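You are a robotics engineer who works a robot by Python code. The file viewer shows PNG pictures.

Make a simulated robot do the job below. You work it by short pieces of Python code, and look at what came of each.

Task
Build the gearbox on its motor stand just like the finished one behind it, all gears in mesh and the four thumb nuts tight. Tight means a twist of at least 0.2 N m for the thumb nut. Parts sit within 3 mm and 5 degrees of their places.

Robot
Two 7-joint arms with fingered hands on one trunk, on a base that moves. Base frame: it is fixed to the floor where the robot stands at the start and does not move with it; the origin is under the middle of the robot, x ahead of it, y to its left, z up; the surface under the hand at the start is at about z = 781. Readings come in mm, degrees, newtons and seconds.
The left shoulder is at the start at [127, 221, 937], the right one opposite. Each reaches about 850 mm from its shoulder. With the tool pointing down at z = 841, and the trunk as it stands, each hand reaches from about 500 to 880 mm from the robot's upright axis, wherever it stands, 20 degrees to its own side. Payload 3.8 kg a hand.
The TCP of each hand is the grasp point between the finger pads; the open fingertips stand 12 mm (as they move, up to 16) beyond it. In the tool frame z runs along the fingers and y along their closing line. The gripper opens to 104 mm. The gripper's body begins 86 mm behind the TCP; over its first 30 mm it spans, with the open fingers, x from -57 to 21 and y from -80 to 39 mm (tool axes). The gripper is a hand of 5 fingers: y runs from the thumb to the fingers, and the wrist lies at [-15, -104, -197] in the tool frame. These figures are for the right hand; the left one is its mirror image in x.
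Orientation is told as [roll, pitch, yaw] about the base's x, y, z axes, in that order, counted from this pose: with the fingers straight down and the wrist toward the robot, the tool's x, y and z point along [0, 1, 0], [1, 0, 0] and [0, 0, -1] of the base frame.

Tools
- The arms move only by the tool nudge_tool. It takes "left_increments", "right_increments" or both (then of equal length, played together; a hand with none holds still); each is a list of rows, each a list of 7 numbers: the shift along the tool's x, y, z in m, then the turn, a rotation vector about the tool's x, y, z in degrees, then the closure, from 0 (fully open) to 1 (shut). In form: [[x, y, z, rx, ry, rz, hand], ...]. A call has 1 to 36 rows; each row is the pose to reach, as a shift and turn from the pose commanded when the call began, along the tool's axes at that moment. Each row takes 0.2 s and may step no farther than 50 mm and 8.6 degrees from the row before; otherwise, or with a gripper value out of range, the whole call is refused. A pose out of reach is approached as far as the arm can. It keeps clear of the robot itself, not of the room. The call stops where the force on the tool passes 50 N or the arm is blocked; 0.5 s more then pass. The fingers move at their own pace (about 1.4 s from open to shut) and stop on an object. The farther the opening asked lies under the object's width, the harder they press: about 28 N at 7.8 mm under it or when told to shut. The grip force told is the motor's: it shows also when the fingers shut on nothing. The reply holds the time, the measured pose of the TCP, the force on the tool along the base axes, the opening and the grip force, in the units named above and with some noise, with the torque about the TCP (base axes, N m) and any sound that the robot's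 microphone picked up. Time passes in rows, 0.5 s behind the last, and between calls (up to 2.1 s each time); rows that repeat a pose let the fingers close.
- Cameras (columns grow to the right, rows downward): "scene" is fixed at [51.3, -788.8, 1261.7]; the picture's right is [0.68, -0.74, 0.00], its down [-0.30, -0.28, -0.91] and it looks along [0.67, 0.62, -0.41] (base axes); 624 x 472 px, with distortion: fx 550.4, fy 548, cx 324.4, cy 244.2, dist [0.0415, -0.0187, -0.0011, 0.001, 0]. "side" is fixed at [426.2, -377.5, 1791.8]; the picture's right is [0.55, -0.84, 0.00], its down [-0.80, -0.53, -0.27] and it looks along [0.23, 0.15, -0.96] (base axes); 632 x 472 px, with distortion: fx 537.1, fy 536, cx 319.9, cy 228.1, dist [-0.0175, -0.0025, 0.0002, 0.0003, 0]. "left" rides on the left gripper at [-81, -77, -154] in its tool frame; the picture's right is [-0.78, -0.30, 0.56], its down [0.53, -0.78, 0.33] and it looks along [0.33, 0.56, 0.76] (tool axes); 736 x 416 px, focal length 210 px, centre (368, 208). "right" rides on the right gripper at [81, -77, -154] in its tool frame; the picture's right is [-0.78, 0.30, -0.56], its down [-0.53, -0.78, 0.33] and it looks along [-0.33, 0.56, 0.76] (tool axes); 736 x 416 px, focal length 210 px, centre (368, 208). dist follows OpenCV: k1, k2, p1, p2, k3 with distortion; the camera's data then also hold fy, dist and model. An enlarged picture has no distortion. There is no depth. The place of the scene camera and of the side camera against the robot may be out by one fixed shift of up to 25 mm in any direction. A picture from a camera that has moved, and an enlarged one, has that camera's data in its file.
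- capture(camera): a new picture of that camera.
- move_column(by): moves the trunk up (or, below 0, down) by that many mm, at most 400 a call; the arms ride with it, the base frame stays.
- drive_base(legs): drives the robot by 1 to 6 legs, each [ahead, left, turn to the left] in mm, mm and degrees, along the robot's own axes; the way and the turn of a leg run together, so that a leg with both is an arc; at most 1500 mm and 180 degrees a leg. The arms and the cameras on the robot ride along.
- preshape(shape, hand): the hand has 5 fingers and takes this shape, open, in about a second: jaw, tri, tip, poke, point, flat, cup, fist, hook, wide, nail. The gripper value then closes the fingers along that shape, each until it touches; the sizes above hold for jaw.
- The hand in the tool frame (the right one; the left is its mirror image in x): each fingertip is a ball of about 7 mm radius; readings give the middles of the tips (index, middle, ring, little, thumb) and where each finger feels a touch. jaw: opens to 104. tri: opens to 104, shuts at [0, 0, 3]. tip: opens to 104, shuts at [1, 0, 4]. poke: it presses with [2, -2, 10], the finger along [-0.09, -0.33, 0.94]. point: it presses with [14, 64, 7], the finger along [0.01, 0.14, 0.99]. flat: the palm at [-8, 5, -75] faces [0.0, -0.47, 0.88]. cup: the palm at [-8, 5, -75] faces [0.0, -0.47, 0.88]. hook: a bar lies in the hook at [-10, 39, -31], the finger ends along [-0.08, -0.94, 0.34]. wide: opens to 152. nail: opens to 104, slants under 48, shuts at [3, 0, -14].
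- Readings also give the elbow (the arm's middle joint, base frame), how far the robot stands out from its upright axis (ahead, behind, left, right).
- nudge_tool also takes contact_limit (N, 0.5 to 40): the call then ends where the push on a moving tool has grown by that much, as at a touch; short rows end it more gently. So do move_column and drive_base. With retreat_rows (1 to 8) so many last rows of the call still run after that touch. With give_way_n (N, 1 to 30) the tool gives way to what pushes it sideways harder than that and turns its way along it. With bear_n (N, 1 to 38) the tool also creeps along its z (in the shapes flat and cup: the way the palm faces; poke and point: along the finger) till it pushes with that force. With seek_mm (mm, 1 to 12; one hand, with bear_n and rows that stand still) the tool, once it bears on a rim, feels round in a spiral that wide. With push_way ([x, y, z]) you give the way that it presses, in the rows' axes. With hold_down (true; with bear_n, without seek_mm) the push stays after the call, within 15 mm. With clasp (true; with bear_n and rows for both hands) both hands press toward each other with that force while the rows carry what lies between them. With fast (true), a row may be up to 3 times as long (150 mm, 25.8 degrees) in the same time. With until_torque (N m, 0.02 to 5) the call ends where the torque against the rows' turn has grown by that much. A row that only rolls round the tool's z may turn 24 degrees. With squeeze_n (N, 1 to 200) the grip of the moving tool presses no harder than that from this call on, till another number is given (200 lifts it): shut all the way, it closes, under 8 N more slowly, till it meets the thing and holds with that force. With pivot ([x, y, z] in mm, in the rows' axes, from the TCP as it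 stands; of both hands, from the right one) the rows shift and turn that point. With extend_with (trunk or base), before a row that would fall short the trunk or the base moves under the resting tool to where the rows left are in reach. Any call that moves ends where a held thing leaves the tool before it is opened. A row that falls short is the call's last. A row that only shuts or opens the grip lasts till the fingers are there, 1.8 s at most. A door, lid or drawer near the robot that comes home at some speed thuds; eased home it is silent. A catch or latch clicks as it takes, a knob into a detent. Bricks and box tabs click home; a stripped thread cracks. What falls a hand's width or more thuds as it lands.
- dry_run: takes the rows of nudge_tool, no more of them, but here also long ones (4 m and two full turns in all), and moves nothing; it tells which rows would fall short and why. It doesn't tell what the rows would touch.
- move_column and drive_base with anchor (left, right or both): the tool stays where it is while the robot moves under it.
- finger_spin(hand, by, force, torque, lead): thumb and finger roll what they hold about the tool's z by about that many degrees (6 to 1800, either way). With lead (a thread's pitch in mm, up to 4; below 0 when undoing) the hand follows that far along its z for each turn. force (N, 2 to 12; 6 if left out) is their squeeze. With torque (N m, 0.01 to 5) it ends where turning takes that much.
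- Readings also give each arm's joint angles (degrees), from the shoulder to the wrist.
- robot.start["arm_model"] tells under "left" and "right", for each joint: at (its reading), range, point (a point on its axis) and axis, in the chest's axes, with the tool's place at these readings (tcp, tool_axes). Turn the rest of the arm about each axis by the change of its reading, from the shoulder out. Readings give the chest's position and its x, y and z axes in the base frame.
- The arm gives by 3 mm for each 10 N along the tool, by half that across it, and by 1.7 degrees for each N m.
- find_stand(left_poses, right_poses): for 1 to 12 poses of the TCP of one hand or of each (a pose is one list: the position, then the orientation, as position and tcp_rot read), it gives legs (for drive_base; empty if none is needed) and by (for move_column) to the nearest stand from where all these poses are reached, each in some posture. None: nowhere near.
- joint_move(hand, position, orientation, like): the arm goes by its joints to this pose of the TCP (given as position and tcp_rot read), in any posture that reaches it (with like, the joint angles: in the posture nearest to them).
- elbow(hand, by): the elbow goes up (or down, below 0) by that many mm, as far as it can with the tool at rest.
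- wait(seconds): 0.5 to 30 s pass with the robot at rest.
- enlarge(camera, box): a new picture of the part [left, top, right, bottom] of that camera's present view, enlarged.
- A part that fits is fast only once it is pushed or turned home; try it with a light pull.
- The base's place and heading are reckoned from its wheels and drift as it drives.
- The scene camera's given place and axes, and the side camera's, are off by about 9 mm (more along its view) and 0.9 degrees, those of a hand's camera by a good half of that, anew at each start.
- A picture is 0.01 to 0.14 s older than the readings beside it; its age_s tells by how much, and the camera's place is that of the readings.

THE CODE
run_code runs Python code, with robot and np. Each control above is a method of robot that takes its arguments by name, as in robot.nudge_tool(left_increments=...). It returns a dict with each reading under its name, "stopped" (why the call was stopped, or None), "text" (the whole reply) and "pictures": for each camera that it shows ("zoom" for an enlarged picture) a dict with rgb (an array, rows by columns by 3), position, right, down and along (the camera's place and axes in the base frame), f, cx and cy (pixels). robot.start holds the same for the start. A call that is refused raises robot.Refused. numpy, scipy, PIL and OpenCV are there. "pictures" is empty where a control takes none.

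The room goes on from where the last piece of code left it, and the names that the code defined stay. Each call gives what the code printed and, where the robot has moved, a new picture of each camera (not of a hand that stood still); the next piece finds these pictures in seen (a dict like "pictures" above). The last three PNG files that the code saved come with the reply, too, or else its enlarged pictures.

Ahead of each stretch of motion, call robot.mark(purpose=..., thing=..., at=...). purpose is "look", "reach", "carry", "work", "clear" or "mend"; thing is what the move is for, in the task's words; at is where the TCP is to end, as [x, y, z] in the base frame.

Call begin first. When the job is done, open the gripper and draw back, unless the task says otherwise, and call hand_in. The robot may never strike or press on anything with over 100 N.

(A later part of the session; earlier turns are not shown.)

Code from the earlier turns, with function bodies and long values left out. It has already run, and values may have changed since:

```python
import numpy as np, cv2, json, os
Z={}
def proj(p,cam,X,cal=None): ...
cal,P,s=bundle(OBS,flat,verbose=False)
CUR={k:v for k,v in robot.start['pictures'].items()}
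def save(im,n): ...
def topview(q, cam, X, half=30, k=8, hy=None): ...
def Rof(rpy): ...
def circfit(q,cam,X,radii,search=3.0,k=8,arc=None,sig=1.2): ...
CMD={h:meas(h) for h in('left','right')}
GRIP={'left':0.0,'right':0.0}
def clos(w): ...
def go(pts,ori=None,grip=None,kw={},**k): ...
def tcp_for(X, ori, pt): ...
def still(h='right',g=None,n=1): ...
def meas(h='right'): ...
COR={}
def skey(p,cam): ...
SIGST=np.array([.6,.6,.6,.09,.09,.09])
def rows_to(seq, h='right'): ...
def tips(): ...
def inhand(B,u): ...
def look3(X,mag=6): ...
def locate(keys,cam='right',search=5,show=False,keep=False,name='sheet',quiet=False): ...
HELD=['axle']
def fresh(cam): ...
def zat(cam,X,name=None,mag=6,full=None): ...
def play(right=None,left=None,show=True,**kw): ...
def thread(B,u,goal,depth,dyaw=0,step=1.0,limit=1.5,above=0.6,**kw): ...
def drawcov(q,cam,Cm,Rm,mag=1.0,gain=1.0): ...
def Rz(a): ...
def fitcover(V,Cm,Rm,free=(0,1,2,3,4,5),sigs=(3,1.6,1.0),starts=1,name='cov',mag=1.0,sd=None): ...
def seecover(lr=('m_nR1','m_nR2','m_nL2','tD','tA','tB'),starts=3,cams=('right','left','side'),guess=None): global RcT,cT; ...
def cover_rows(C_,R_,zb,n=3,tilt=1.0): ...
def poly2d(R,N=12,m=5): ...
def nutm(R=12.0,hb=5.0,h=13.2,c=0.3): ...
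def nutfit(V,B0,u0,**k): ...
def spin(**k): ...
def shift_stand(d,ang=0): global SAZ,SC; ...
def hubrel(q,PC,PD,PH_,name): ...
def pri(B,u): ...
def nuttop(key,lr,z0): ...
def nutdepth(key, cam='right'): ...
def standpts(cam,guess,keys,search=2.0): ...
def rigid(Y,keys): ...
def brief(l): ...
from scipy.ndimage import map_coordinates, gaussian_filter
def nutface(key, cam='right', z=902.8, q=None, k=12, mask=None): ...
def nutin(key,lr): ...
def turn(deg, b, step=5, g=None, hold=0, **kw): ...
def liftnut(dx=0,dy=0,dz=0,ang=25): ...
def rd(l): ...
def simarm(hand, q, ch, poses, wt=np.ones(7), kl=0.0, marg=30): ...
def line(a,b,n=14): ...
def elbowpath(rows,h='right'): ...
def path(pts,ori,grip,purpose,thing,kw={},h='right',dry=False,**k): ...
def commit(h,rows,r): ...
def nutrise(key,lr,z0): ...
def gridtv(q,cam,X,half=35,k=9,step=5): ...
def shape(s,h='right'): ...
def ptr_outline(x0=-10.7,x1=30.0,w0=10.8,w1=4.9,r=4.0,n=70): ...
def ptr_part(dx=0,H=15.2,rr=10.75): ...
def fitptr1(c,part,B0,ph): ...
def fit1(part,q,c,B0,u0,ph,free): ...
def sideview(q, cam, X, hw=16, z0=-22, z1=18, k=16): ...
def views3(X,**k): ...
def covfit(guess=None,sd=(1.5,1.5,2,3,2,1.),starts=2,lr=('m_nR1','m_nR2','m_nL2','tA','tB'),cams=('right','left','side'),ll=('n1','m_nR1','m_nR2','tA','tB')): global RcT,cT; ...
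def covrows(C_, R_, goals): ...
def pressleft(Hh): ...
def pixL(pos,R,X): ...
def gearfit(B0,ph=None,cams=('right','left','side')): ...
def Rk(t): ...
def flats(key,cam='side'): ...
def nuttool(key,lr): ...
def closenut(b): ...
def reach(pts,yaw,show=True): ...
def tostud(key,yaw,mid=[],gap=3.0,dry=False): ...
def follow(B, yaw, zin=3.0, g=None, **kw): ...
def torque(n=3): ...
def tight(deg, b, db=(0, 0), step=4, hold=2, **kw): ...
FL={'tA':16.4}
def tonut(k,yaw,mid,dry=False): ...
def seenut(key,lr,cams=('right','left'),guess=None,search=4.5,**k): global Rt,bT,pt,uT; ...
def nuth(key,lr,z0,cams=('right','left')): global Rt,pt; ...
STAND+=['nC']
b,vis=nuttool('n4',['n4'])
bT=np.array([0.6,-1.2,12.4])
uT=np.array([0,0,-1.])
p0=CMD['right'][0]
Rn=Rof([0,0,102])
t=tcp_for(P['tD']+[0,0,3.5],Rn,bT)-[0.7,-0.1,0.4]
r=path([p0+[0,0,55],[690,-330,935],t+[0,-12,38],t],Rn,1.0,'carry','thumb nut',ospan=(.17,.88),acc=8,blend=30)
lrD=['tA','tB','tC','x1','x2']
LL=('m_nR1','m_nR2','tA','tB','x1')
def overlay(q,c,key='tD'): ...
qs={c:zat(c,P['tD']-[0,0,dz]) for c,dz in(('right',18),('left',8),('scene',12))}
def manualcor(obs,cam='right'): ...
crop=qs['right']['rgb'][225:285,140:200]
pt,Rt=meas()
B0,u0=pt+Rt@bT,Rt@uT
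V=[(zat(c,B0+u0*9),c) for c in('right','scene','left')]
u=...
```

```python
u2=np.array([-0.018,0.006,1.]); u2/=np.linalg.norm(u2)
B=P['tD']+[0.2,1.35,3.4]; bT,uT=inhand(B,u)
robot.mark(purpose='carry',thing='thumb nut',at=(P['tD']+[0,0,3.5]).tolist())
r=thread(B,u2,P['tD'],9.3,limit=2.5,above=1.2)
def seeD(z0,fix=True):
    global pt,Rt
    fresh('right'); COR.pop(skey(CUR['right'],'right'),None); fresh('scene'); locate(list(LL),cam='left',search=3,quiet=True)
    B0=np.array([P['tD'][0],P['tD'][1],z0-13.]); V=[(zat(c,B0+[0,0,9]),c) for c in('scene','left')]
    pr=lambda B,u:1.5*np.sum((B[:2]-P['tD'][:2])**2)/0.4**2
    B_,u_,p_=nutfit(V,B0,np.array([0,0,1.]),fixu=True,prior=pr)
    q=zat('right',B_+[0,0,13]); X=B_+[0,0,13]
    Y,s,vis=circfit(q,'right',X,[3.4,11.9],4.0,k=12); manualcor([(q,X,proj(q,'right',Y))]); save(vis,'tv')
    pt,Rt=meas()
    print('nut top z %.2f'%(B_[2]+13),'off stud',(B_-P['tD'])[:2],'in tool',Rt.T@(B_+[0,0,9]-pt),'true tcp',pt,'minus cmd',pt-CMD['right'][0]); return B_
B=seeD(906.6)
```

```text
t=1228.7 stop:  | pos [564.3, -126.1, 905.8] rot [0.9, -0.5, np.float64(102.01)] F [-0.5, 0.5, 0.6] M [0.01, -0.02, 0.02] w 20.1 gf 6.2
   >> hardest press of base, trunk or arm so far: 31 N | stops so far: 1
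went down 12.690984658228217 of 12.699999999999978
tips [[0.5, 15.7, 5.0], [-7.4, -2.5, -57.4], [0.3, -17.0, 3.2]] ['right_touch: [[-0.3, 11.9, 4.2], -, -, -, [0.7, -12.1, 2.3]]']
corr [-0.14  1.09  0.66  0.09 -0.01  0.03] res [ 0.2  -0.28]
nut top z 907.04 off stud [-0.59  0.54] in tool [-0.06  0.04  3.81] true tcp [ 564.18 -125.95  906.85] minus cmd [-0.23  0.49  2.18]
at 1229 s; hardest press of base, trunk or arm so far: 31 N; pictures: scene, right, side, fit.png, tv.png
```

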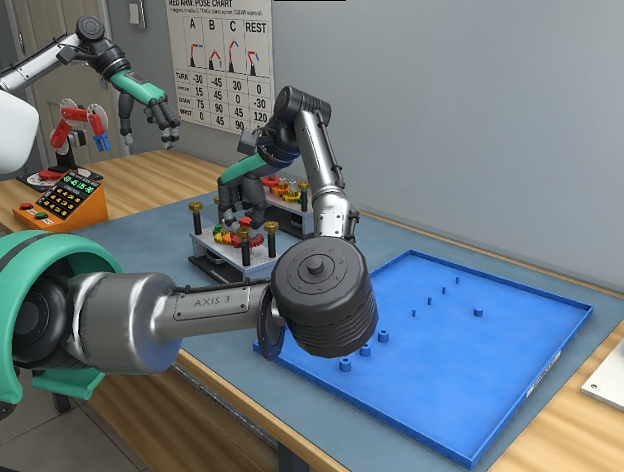

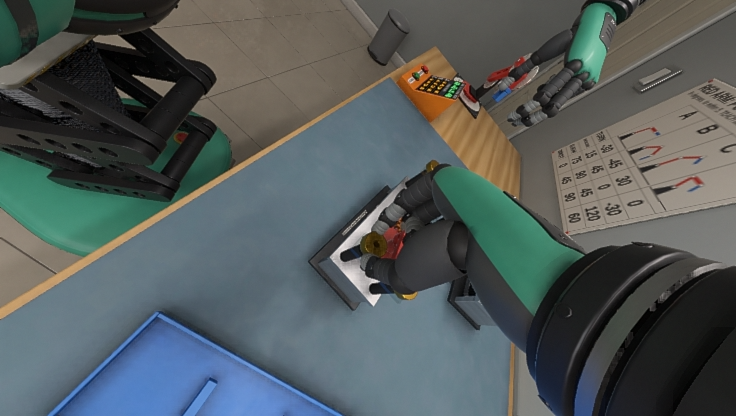

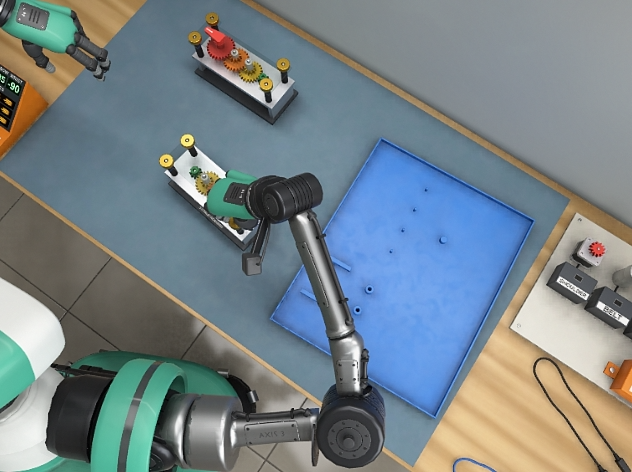

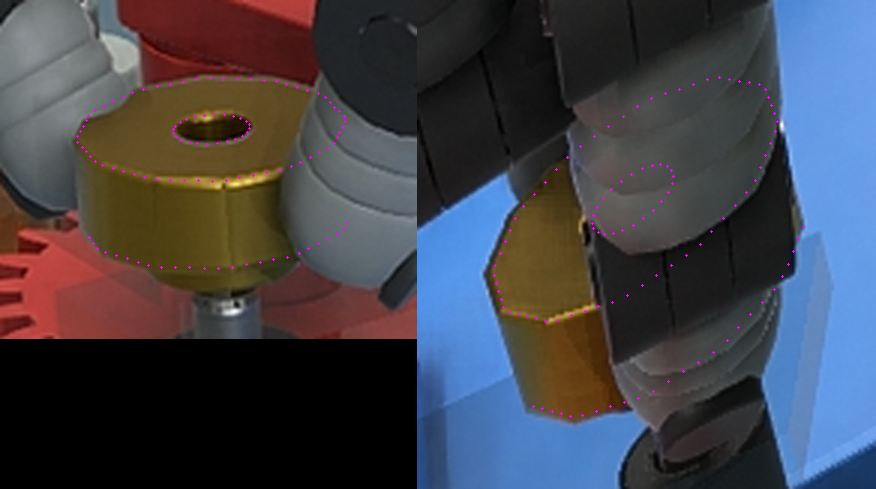

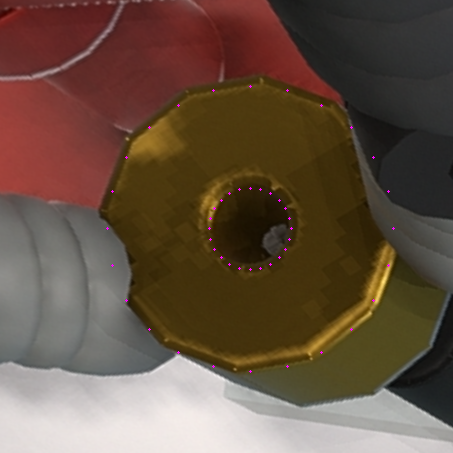

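```python
robot.mark(purpose='work',thing='thumb nut',at=[564.8,-126.4,903.0])
p0=CMD['right'][0]
r=play(right=rows_to([(p0+[0,0,-0.8],None,1.0)])); tips()
r=spin(by=470,force=6); HELD[0]=None
B=seeD(905.0)
```

```text
t=1229.2 stop:  | pos [564.5, -126.1, 905.3] rot [1.0, -0.6, np.float64(101.91)] F [-0.6, 0.1, 2.1] M [-0.03, 0.01, 0.01] w 20.3 gf 6.0
   >> hardest press of base, trunk or arm so far: 31 N | stops so far: 1
tips [[0.5, 15.7, 5.0], [-7.4, -2.5, -57.4], [0.3, -17.0, 3.2]] ['right_touch: [[-0.2, 11.6, 3.9], -, -, -, [1.8, -12.2, 2.9]]']
t=1253.6 stop:  | pos [564.2, -127.0, 904.0] rot [1.1, -0.7, np.float64(101.81)] F [0.2, -0.9, 0.9] M [0.0, -0.01, 0.02] w 24.0 gf 0.0
   >> hardest press of base, trunk or arm so far: 31 N | stops so far: 1 | fingers rolled: 473.0 | strokes: 12
tips [[8.0, 19.2, 4.3], [-8.1, -1.9, -50.6], [-6.4, -19.7, 3.3]] []
   syncR [  0.96  -0.57 101.99] [1. 1. 1.]
   sync [ 564.24 -126.57  904.33] moved [-0.18 -0.13  0.46]
corr [ 0.16  1.19  0.85  0.1  -0.03  0.02] res [ 0.3  -0.26]
nut top z 905.15 off stud [-0.11  0.79] in tool [-0.15  0.14  3.76] true tcp [ 564.61 -125.83  904.91] minus cmd [0.37 0.74 0.59]
at 1254 s; hardest press of base, trunk or arm so far: 31 N; pictures: scene, right, side, fit.png, tv.png
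```

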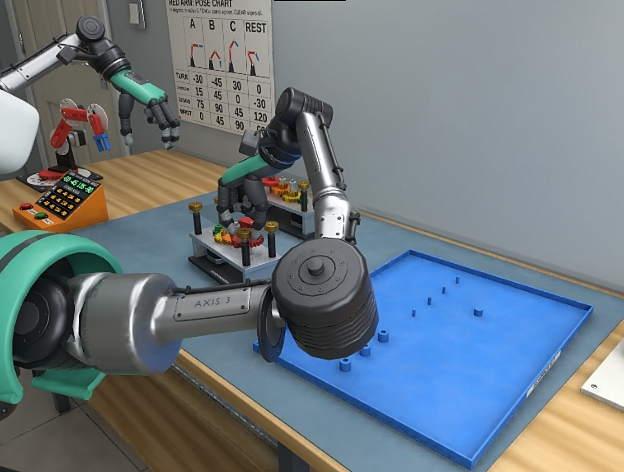

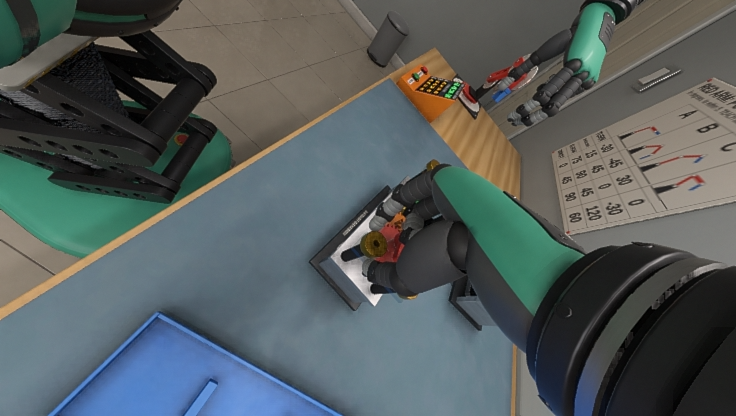

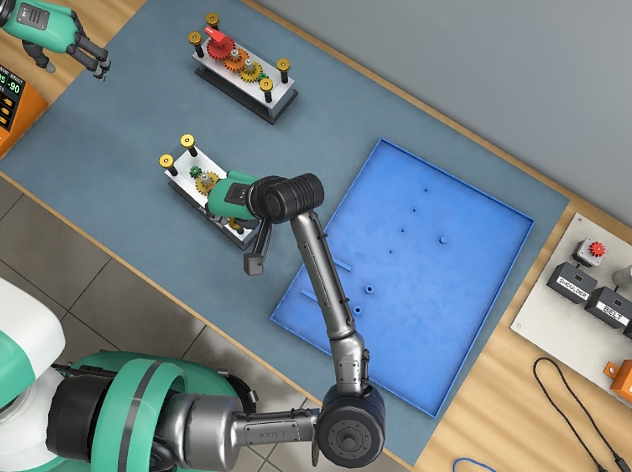

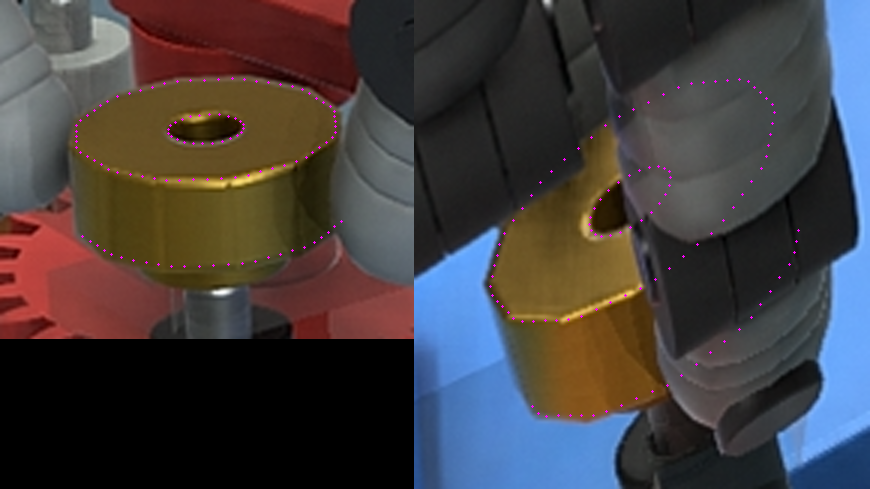

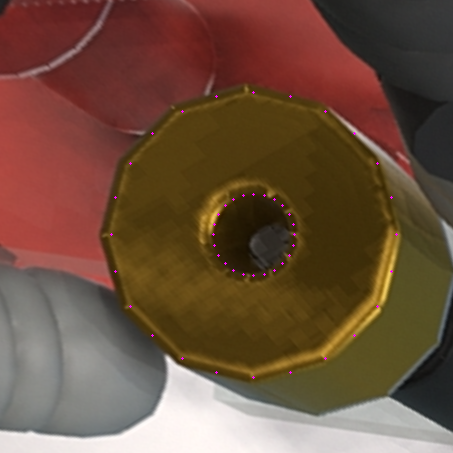

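```python
r=follow(B,102,zin=2.2,g=0.72)
r=spin(by=470,force=6)
B=seeD(903.5)
if not r['stopped']:
    r=spin(by=470,force=6)
    B=seeD(902.8)
Yn,ph2,rr,vis=nutface('tD'); print(Yn-P['tD'],'flats',ph2); FL['tD']=ph2; print(FL)
```

```text
t=1254.3 stop:  | pos [564.8, -125.7, 901.5] rot [0.2, 0.0, np.float64(101.81)] F [0.2, -0.6, 0.0] M [0.01, 0.01, -0.01] w 27.3 gf 0.1
   >> hardest press of base, trunk or arm so far: 31 N | stops so far: 1
tips [[0.3, 20.7, 4.3], [-8.1, -3.5, -46.2], [-1.3, -23.0, 3.5]] []
t=1280.8 stop:  | pos [564.6, -126.1, 901.6] rot [0.2, 0.0, np.float64(101.81)] F [-0.4, 0.1, -0.3] M [0.01, -0.01, 0.01] w 26.4 gf 0.1
   >> hardest press of base, trunk or arm so far: 31 N | stops so far: 1 | fingers rolled: 464.0 | strokes: 12
tips [[5.3, 20.1, 4.5], [-7.6, -2.9, -51.0], [-5.8, -21.6, 3.2]] ['right_mean force: [-0.22, -0.07, -0.08]']
   syncR [  0.     0.   101.97] [1. 1. 1.]
   sync [ 564.85 -125.82  902.67] moved [ 0.33  0.2  -0.1 ]
corr [ 1.04  1.07  1.14  0.11 -0.09 -0.01] res [ 0.5 -0.1]
nut top z 903.48 off stud [-0.36  0.55] in tool [-0.16  0.03  4.56] true tcp [ 564.26 -125.93  904.05] minus cmd [-0.59 -0.11  1.38]
t=1295.7 stop: it turns too hard, or the strokes slip, at about 0.20 N m | pos [564.5, -126.1, 901.7] rot [0.2, 0.0, np.float64(101.81)] F [0.1, -0.4, 0.3] M [0.0, 0.0, -0.03] w 27.9 gf 0.1
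   >> hardest press of base, trunk or arm so far: 31 N | stops so far: 1 | fingers rolled: 216.0 | strokes: 6 | stopped: it turns too hard, or the strokes slip, at about 0.20 N m
tips [[-0.4, 21.0, 3.8], [-9.1, -2.9, -50.3], [0.5, -21.9, 2.2]] ['right_mean force: [0.01, 0.01, 0.11]']
   syncR [  0.     0.02 102.  ] [1. 1. 1.]
   sync [ 564.51 -126.01  902.41] moved [-0.34 -0.19 -0.26]
corr [ 0.71  0.96  0.93  0.09 -0.07 -0.  ] res [ 0.39 -0.12]
nut top z 902.90 off stud [-0.36  0.78] in tool [-0.74  0.28  4.97] true tcp [ 563.74 -126.07  903.88] minus cmd [-0.77 -0.06  1.47]
[-0.25  0.47  0.94] flats 9.999817203412126
{'tA': 16.4, 'tB': np.float64(18.73285974258684), 'tC': np.float64(13.838651310181476), 'tD': np.float64(9.999817203412126)}
at 1296 s; hardest press of base, trunk or arm so far: 31 N; pictures: scene, right, side, fit.png, tv.png
```

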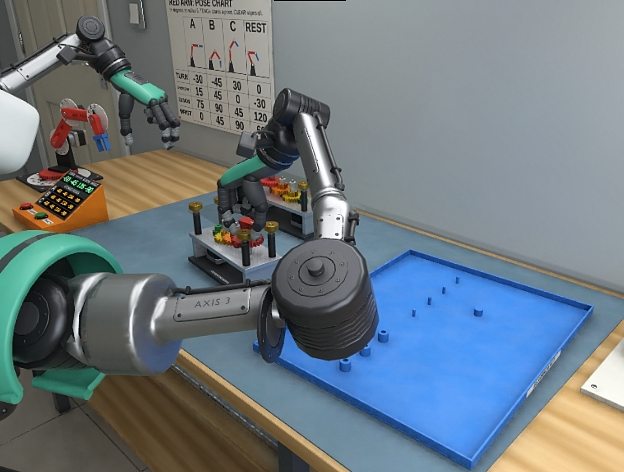

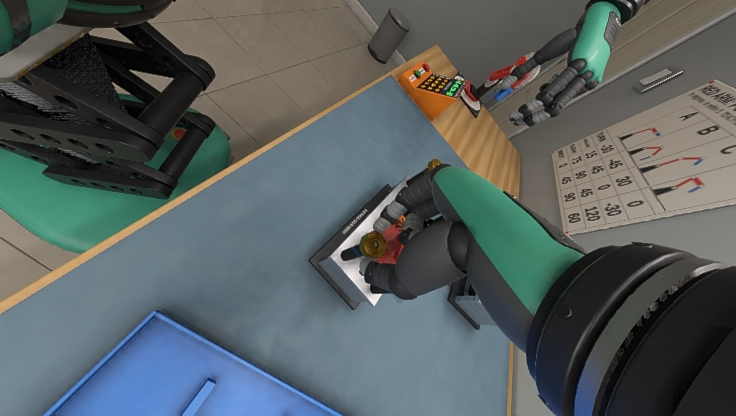

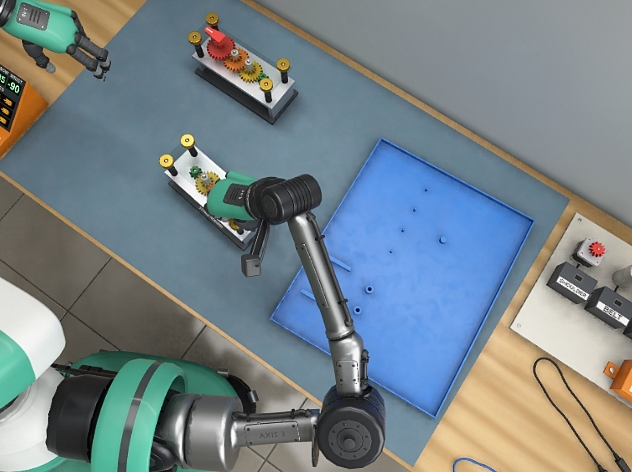

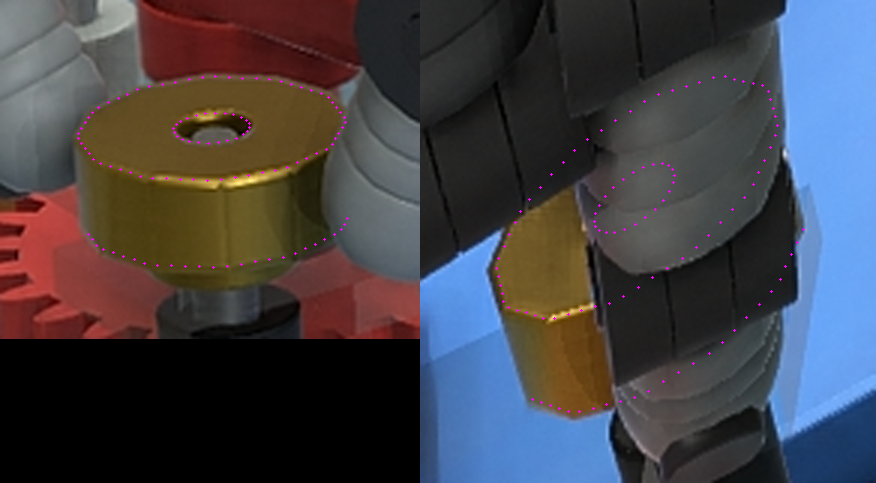

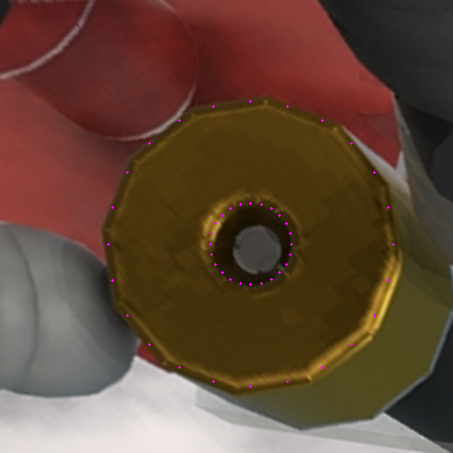

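```python
P['nD']=np.array([P['tD'][0]-0.1,P['tD'][1]+0.2,902.8]); STAND+=['nD']
def tonutstud(key,yaw,off=(0.8,0.0,0.3),dry=False,zt=940,g=0.68):
    p0=CMD['right'][0]; Rn=Rof([0,0,yaw]); t=tcp_for([P[key][0],P[key][1],898.7],Rn,[0.3,-0.3,3.9])-np.array(off)
    return path([[p0[0],p0[1],zt],[t[0],t[1],zt],t],Rn,g,'reach','thumb nut',ospan=(.17,.8),gspan=(.12,.5),acc=7,v=36,blend=17,dry=dry)
r=tonutstud('tB',55)
locate(['tB','tA','x1','x2'],search=4,show=True)
locate(['tB'],search=4); pt,Rt=meas(); print('nut in tool',Rt.T@(np.array([*P['tB'][:2],898.6])-pt))
Yn,ph2,rr,vis=nutface('tB'); print(Yn-P['tB'],'flats',ph2); save(vis,'tv')
```

```text
elbow: nearest the table [ 404. -455.  976.] gap 194 | end [ 440. -363. 1078.] q [ -9. 128.  57. 113. 108. -57.  26.] margin 18
t=1299.2 stop:  | pos [589.0, 42.4, 901.7] rot [0.0, -0.1, np.float64(54.91)] F [-0.4, -0.2, -0.4] M [-0.02, 0.0, -0.01] w 30.7 gf 0.0
   >> hardest press of base, trunk or arm so far: 31 N | stops so far: 1
tips [[-0.2, 23.5, 4.7], [-9.4, -2.8, -46.9], [-0.2, -24.7, 2.6]] []
elbow [444.6, -362.9, 1071.3]
right corr [ 0.86  0.76  0.01  0.05 -0.06  0.07] n 3 dropped ['tA'] rms 0.22 | true [590.31  43.22 902.88] [ 0.25 -0.23 54.98] minus cmd [1.51 1.05 0.58]
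right corr [ 0.49  0.74  0.46  0.05 -0.05  0.03] n 1 dropped [] rms 0.19 | true [589.92  43.11 903.31] [ 0.26 -0.22 54.94] minus cmd [1.11 0.95 1.01]
nut in tool [-0.01 -1.27  4.7 ]
[0.12 0.07 0.89] flats 19.459770042899812
at 1299 s; hardest press of base, trunk or arm so far: 31 N; pictures: scene, right, side, sheet.png, tv.png
```

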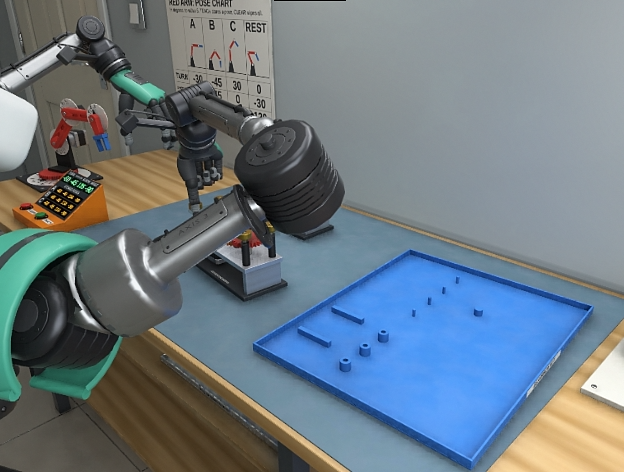

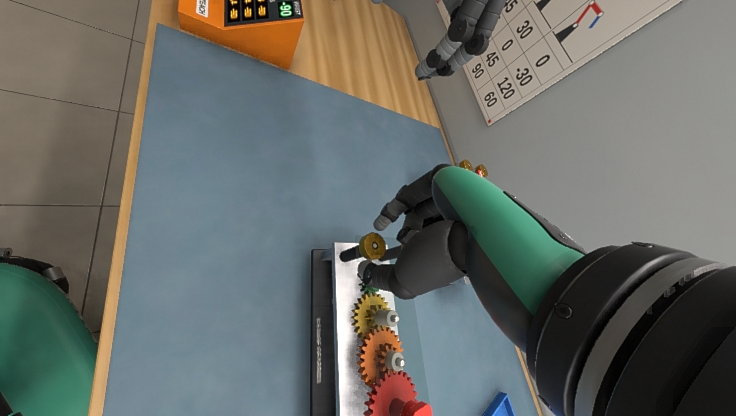

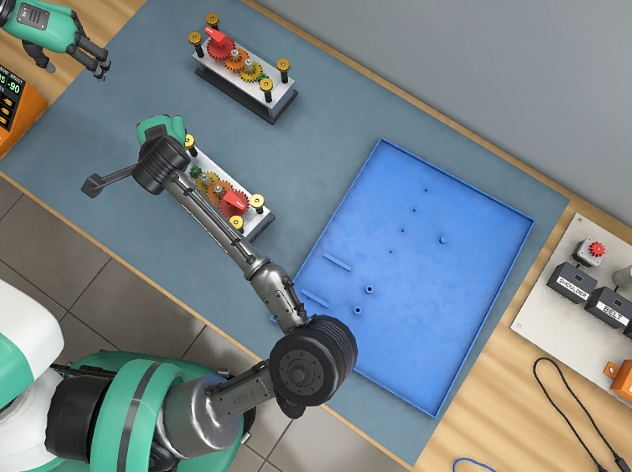

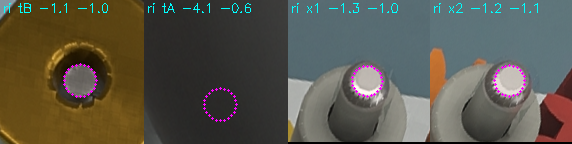

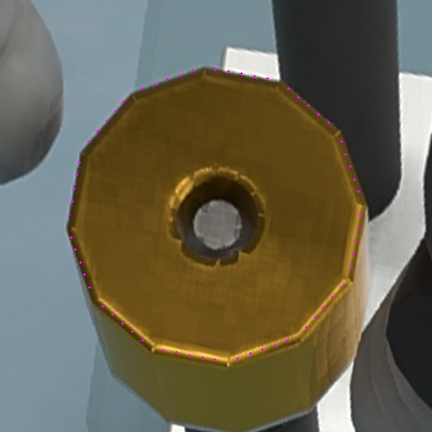

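```python
robot.mark(purpose='work',thing='thumb nut',at=[589.2,42.0,902.4])
r=play(right=[[-0.0001,-0.0011,0.0005,0,0,0,0.72]],show=False)
r=spin(by=40,force=12)
locate(['tB','x1','x2'],search=4); pt,Rt=meas(); print('nut in tool',Rt.T@(np.array([*P['tB'][:2],898.6])-pt))
Yn,ph2,rr,vis=nutface('tB'); print(Yn-P['tB'],'flats',ph2); save(vis,'tv')
```

```text
>> hardest press of base, trunk or arm so far: 31 N | stops so far: 1
t=1308.8 stop:  | pos [588.5, 41.9, 902.3] rot [0.1, -0.1, np.float64(54.91)] F [-0.2, 0.2, 0.6] M [0.01, 0.0, -0.04] w 27.6 gf 0.0
   >> hardest press of base, trunk or arm so far: 31 N | stops so far: 1 | fingers rolled: 40.0 | strokes: 3
tips [[8.7, 18.8, 4.0], [-7.6, -2.5, -50.9], [-7.9, -21.2, 3.4]] ['right_mean force: [-0.02, 0.37, 0.02]']
   syncR [-0.02 -0.01 55.  ] [1. 1. 1.]
   sync [588.57  41.21 901.94] moved [ 0.31 -0.01  0.14]
right corr [-0.68  0.38  0.09  0.04  0.04 -0.03] n 3 dropped [] rms 0.26 | true [589.83  42.24 901.81] [ 0.12 -0.37 55.03] minus cmd [ 1.25  1.03 -0.12]
nut in tool [ 0.43 -0.5   3.21]
[0.12 0.03 0.89] flats 18.835454210028836
at 1309 s; hardest press of base, trunk or arm so far: 31 N; pictures: scene, right, side, tv.png
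```

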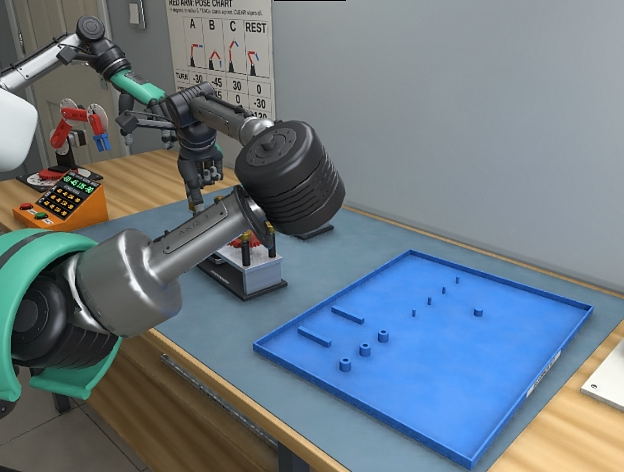

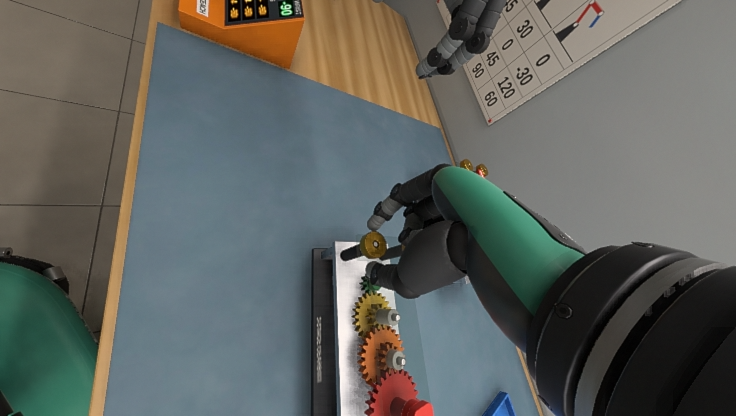

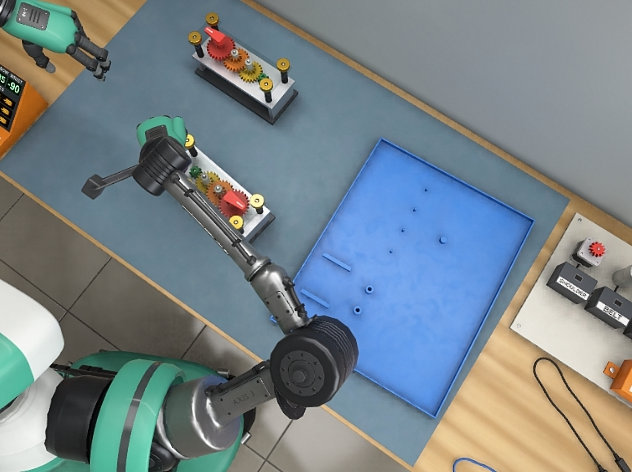

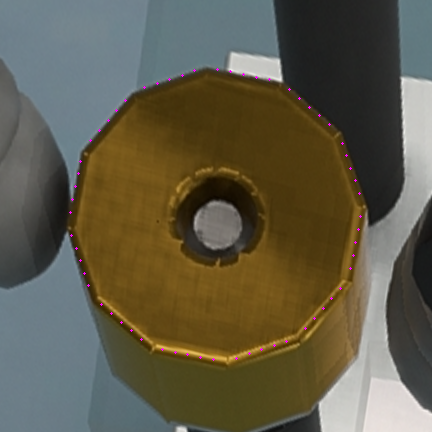

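```python
ks=[k for k in Z if k.startswith('right_')][-8:]
for k in ks: print(k,np.round(Z[k]['position'],1),np.round(proj(Z[k],'right',P['tB'])))
def facetex(q,key,cam='right',k=14):
    X,ph,rr,_=nutface(key,cam,q=q); im=topview(q,cam,X,13,k).astype(float); g=im[...,0]+im[...,1]
    g=(gaussian_filter(g,1.5)-gaussian_filter(g,16)); n=g.shape[0]; yy,xx=np.mgrid[:n,:n]; R_=np.hypot(yy-n/2+.5,xx-n/2+.5)/k
    m=(R_>5)&(R_<10.2); g2=im[...,0]+im[...,1]
    w=gaussian_filter(m*1.,14); g=(gaussian_filter(g2*m,1.5)/np.maximum(gaussian_filter(m*1.,1.5),1e-3)-gaussian_filter(g2*m,14)/np.maximum(w,1e-3))*m
    return g,ph,m
def texturn(g0,g1,m):
    from scipy.ndimage import rotate
    A=np.arange(-90,91,1.); c=[np.corrcoef(rotate(g0,a,reshape=False,order=1)[m],g1[m])[0,1] for a in A]; c=np.array(c); i=np.argsort(-c)[:1]
    print('best turn (ccw+)',A[i],c[i],'| at 0,-30,-60: ',c[90],c[60],c[30]); return A,c
qa=Z[ks[-4]]; qb=Z[ks[-3]]
ga,pa,m=facetex(qa,'tB'); gb,pb,m=facetex(qb,'tB'); print(pa,pb)
texturn(ga,gb,m)
save(np.hstack([np.clip(128+g*12,0,255).astype(np.uint8) for g in(ga,gb)]),'tv')
```

```text
right_2101 [ 479.2   24.6 1057.2] [364. 214.]
right_2102 [ 479.2   24.6 1057.2] [126. 205.]
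right_2103 [ 479.2   24.6 1057.2] [ 230. -217.]
right_2104 [ 479.2   24.6 1057.2] [ 197. -479.]
right_2105 [ 479.2   24.6 1057.2] [364. 214.]
right_2106 [ 479.8   23.8 1055.7] [372. 212.]
right_2107 [ 479.8   23.8 1055.7] [ 237. -231.]
right_2108 [ 479.8   23.8 1055.7] [ 207. -494.]
19.415643027946118 19.11870349278228
best turn (ccw+) [1.] [0.2] | at 0,-30,-60:  0.198897326991369 0.03080248927191264 0.022033794482517285
at 1309 s; hardest press of base, trunk or arm so far: 31 N; pictures: tv.png
```

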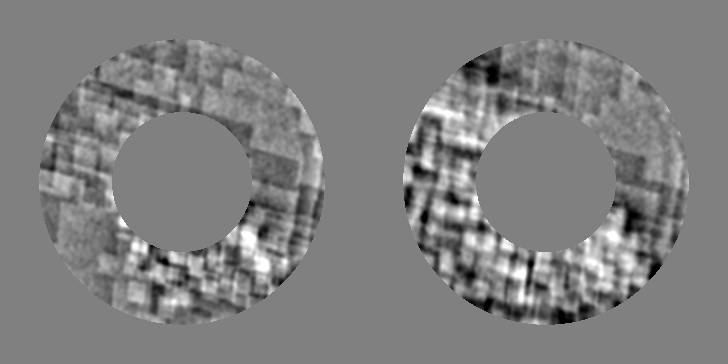

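```python
r=play(right=still(g=clos(18.5),n=2),squeeze_n=17); tips(); print(r['right_gripper_width'],r['right_gripper_force'])
```

```text
t=1310.2 stop:  | pos [588.5, 41.4, 901.9] rot [0.2, -0.1, np.float64(54.81)] F [-1.3, -1.0, -0.9] M [-0.03, 0.0, -0.01] w 22.1 gf 15.7
   >> hardest press of base, trunk or arm so far: 31 N | stops so far: 1
tips [[0.0, 16.3, 2.9], [-8.7, -4.1, -53.3], [-0.2, -17.1, 2.3]] ['right_mean force: [0.08, -0.91, 0.02]', 'right_touch: [[1.9, 13.1, 2.2], -, -, -, [-0.7, -12.3, 2.8]]']
22.1 15.7
at 1310 s; hardest press of base, trunk or arm so far: 31 N; pictures: scene, right, side
```

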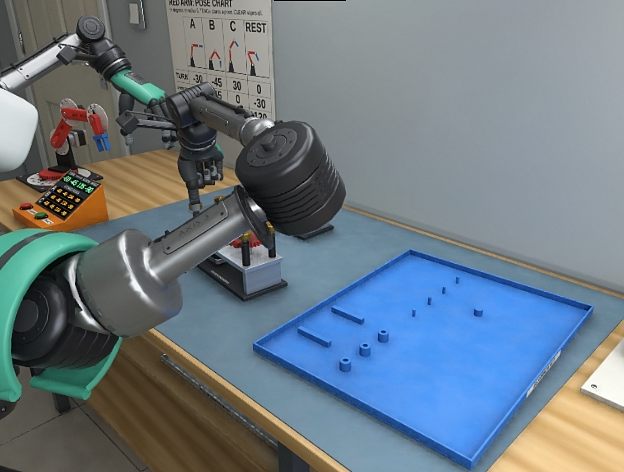

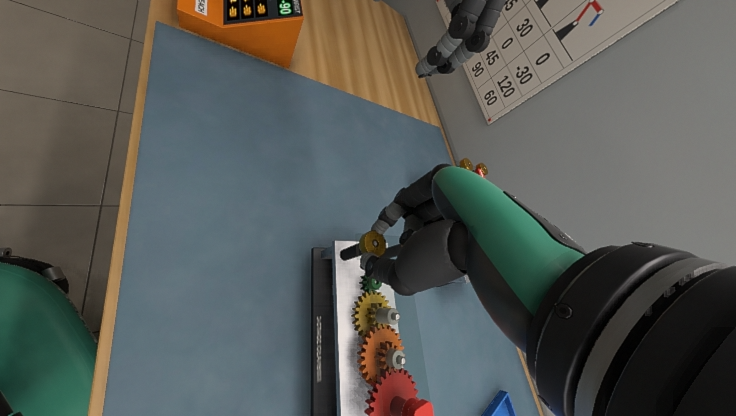

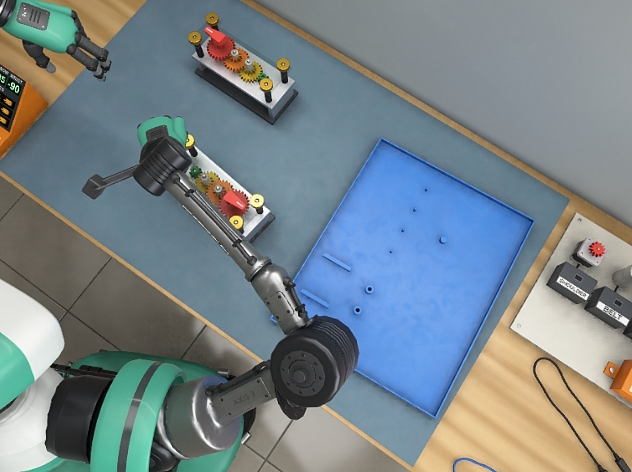

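```python
def tight(deg,b,db=(0,0),step=5.5,hold=0,**kw):
    p0,Rc=CMD['right']; b=np.array(b,float); A=p0+Rc@b; n=int(np.ceil(abs(deg)/step)); seq=[]; g=GRIP['right']
    for i in range(n):
        t=(i+1)/n; R_=Rz(-deg*t)@Rc; seq.append((A-R_@(b+np.array([db[0],db[1],0])*min(1,t*1.5)),R_,g))
    seq+=[seq[-1]]*hold
    r=play(right=rows_to(seq),**kw); tips()
    print('force in tool',CMD['right'][1].T@np.array(r['right_force']),'Mz',r['right_moment'][2],'|',r['stopped']); return r
r=tight(44,[0.3,-0.4,3.2],(-0.5,0),until_torque=0.27)
Fs=np.linalg.norm(r['right_force'][:2])
if Fs<7 and r['right_gripper_width']>14:
    r=play(right=still(g=0.69)); tips()
locate(['tB','x2','tD','tC'],search=4,show=True); pt,Rt=meas(); print('nut in tool',Rt.T@(np.array([*P['tB'][:2],898.6])-pt))
Yn,ph2,rr,vis=nutface('tB'); print(Yn-P['tB'],'flats',ph2); save(vis,'tv')
```

```text
t=1312.7 stop:  | pos [589.2, 38.2, 901.7] rot [0.0, 0.2, np.float64(10.81)] F [0.8, -5.9, 0.2] M [-0.04, -0.01, 0.07] w 21.2 gf 7.8
   >> hardest press of base, trunk or arm so far: 31 N | stops so far: 1
tips [[0.1, 17.8, 2.9], [-9.2, -3.4, -59.1], [-1.6, -15.9, 2.6]] ['right_touch: [[1.7, 12.2, 2.8], -, -, -, [0.4, -11.1, 2.0]]']
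force in tool [-5.94 -0.34 -0.2 ] Mz 0.07 | None
t=1314.7 stop:  | pos [588.6, 38.7, 902.4] rot [0.0, 0.1, np.float64(10.91)] F [-0.3, -0.4, 0.5] M [0.02, 0.02, 0.03] w 33.7 gf 0.1
   >> hardest press of base, trunk or arm so far: 31 N | stops so far: 1
tips [[0.7, 23.4, 3.5], [-9.0, -3.2, -48.2], [0.4, -23.6, 3.3]] ['right_mean force: [0.29, -1.28, -0.01]']
right corr [ 0.07 -0.34 -0.15  0.06 -0.02 -0.09] n 4 dropped [] rms 0.70 | true [589.87  39.05 901.28] [ 0.05  0.14 10.99] minus cmd [ 1.42 -2.28 -0.66]
nut in tool [ 3.12 -0.09  2.68]
[ 0.   -0.15  0.89] flats 12.597957949332587
at 1315 s; hardest press of base, trunk or arm so far: 31 N; pictures: scene, right, side, sheet.png, tv.png
```

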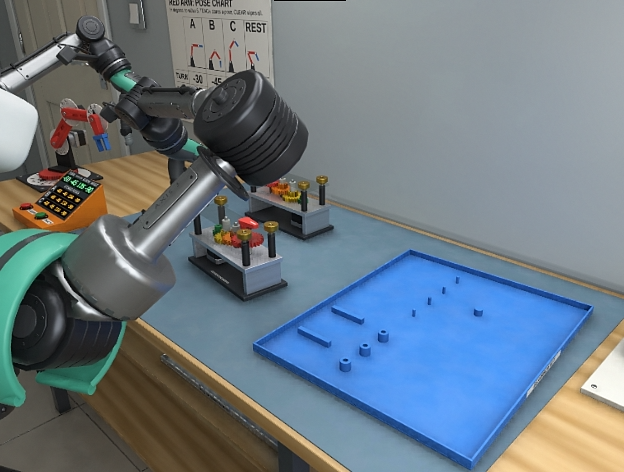

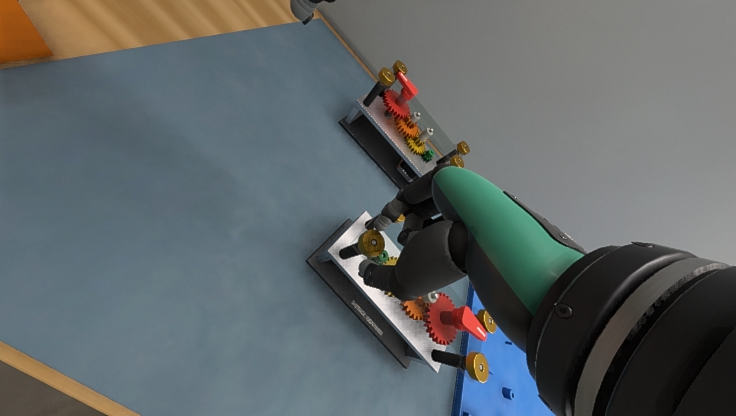

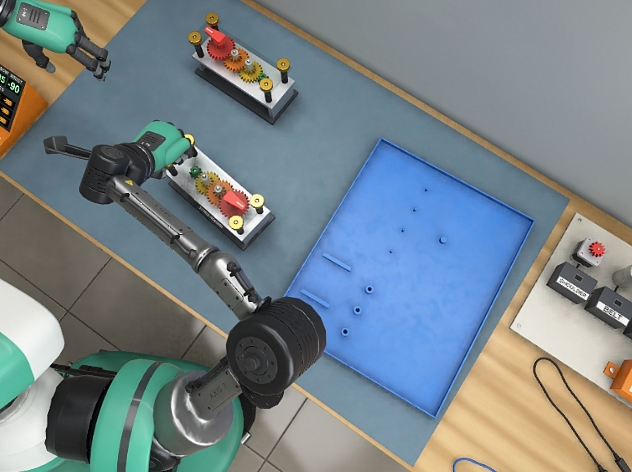

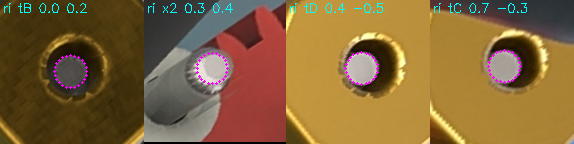

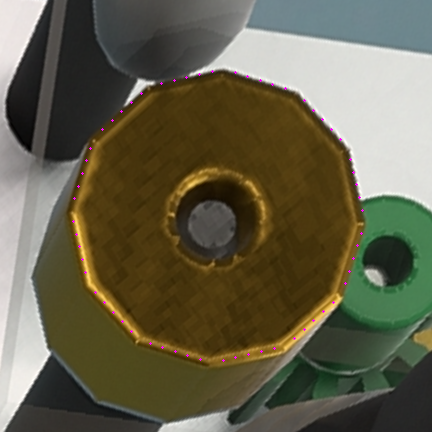

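```python
FL['tB']=12.6
p0=CMD['right'][0]
robot.mark(purpose='reach',thing='thumb nut',at=[588.5,41.5,902.2])
Rn=Rof([0,0,79]); PT3=np.array([0.7,0.2,3.7]); t=tcp_for([*P['tB'][:2],898.6],Rn,PT3)-[1.0,0.6,0.1]
r=go([[p0[0],p0[1]+0.5,916],[t[0],t[1],926]],Rof([0,0,55]),0.6,v=10,acc=6,blend=5,ospan=(.3,1),wmax=8)
r=shape('tri')
print(CMD['right'][0],GRIP)
```

```text
t=1317.2 stop:  | pos [586.9, 41.6, 926.9] rot [-0.2, -0.1, np.float64(54.91)] F [0.1, -0.5, 0.2] M [0.01, 0.01, -0.01] w 41.9 gf 0.0
   >> hardest press of base, trunk or arm so far: 31 N | stops so far: 1
t=1318.2 stop:  | pos [587.4, 41.9, 926.9] rot [0.0, 0.1, np.float64(54.91)] F [-0.2, 0.9, 0.1] M [-0.01, -0.01, -0.03] w 96.2 gf 0.1
   sync [588.71  42.12 926.3 ] moved [-0.13  0.95  0.3 ]
[588.71  42.12 926.3 ] {'left': 0.3, 'right': 0.0}
at 1318 s; hardest press of base, trunk or arm so far: 31 N; pictures: scene, right, side
```

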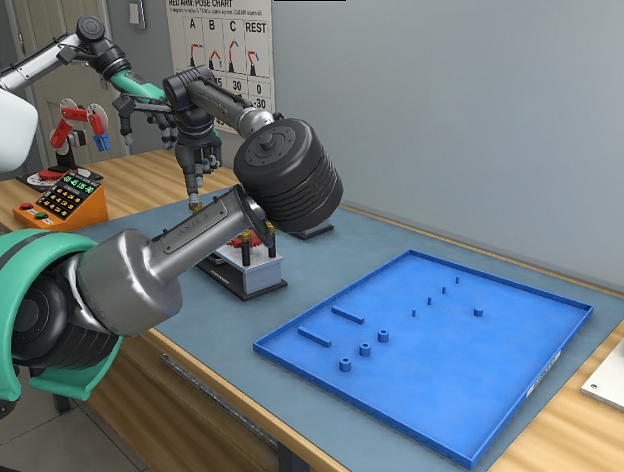

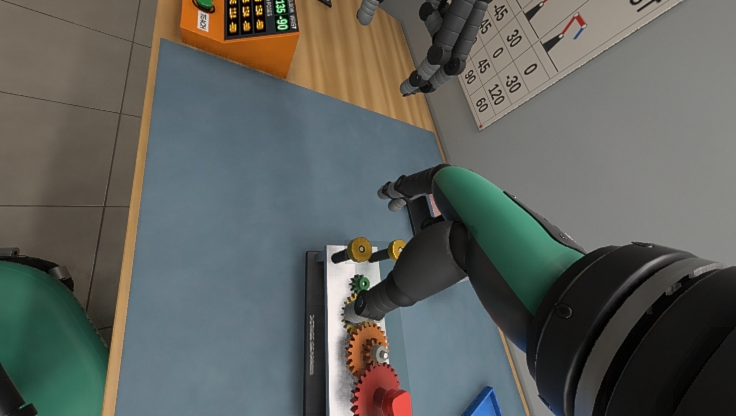

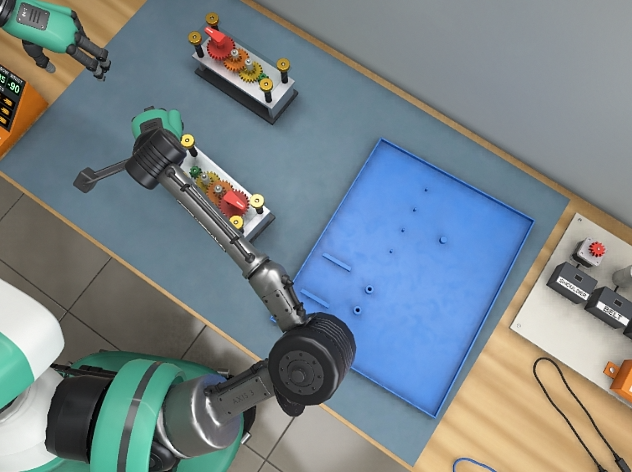

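```python
r=go([t],Rn,0.68,n=7,gspan=(0,.55),ospan=(0,.8),v=8,acc=4); tips()
locate(['tB','x1','x2'],search=4,show=True); pt,Rt=meas(); b=Rt.T@(np.array([*P['tB'][:2],898.6])-pt); print('nut in tool',b)
look3(P['tB'])
```

```text
t=1320.1 stop:  | pos [588.4, 40.8, 901.9] rot [0.0, 0.1, np.float64(78.91)] F [-0.4, 0.1, -1.5] M [-0.04, 0.03, -0.02] w 31.2 gf 0.0
   >> hardest press of base, trunk or arm so far: 31 N | stops so far: 1
tips [[7.7, 19.5, 2.7], [-8.4, 19.4, 3.6], [1.1, -18.5, 1.9]] []
right corr [ 0.07  0.26 -0.42 -0.    0.    0.04] n 3 dropped [] rms 0.21 | true [589.19  41.21 902.33] [ 0.    0.11 78.84] minus cmd [0.35 0.05 0.13]
nut in tool [0.17 0.87 3.73]
at 1320 s; hardest press of base, trunk or arm so far: 31 N; pictures: scene, right, side, sheet.png, look.png
```

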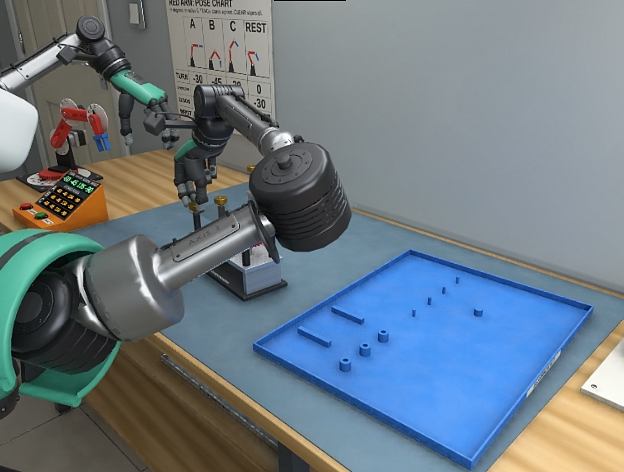

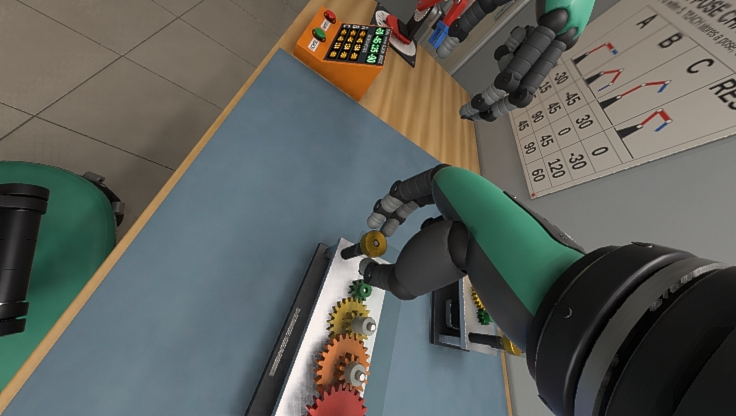

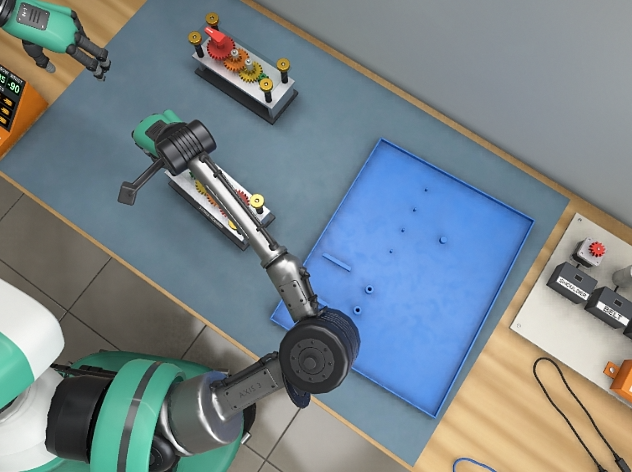

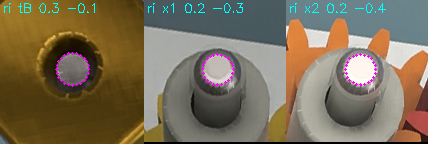

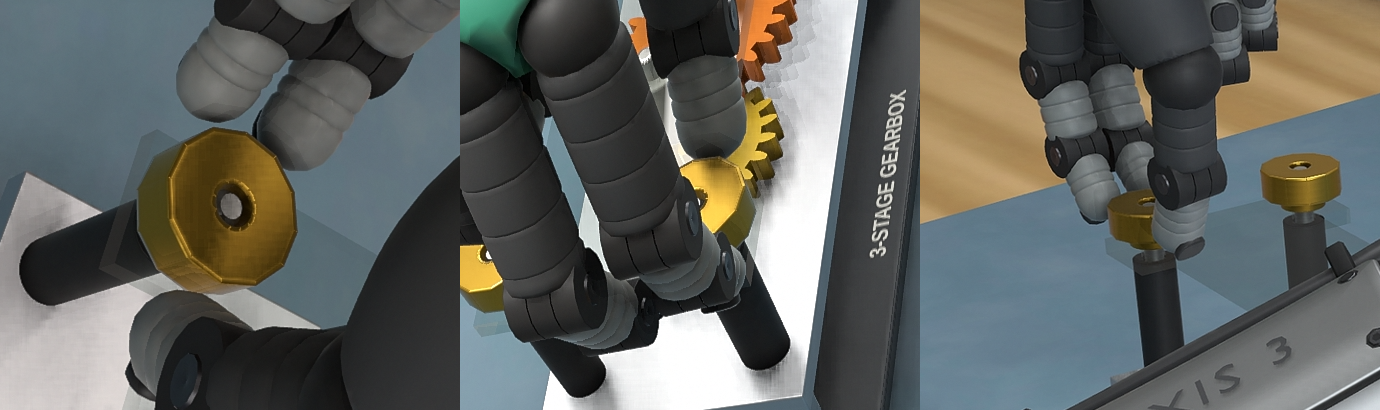

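```python
robot.mark(purpose='work',thing='thumb nut',at=[589.2,42.0,901.8])
g=clos(19)
r=play(right=[[0.0002,0.0002,0.0006,0,0,0,g]]*3,squeeze_n=28); tips(); print(r['right_gripper_width'],r['right_gripper_force'])
```

```text
t=1321.7 stop:  | pos [588.5, 40.8, 901.4] rot [-0.1, 0.1, np.float64(78.91)] F [-0.1, 0.0, 0.8] M [0.01, 0.0, 0.0] w 19.5 gf 4.7
   >> hardest press of base, trunk or arm so far: 31 N | stops so far: 1
tips [[8.6, 16.4, 3.6], [-10.0, 15.6, 3.4], [-0.1, -15.7, 2.4]] ['right_mean force: [-0.25, -0.1, 0.14]', 'right_touch: [[5.4, 13.2, 4.2], [-4.4, 12.2, 2.1], -, -, [0.3, -9.6, 2.4]]']
19.5 4.7
at 1322 s; hardest press of base, trunk or arm so far: 31 N; pictures: scene, right, side
```

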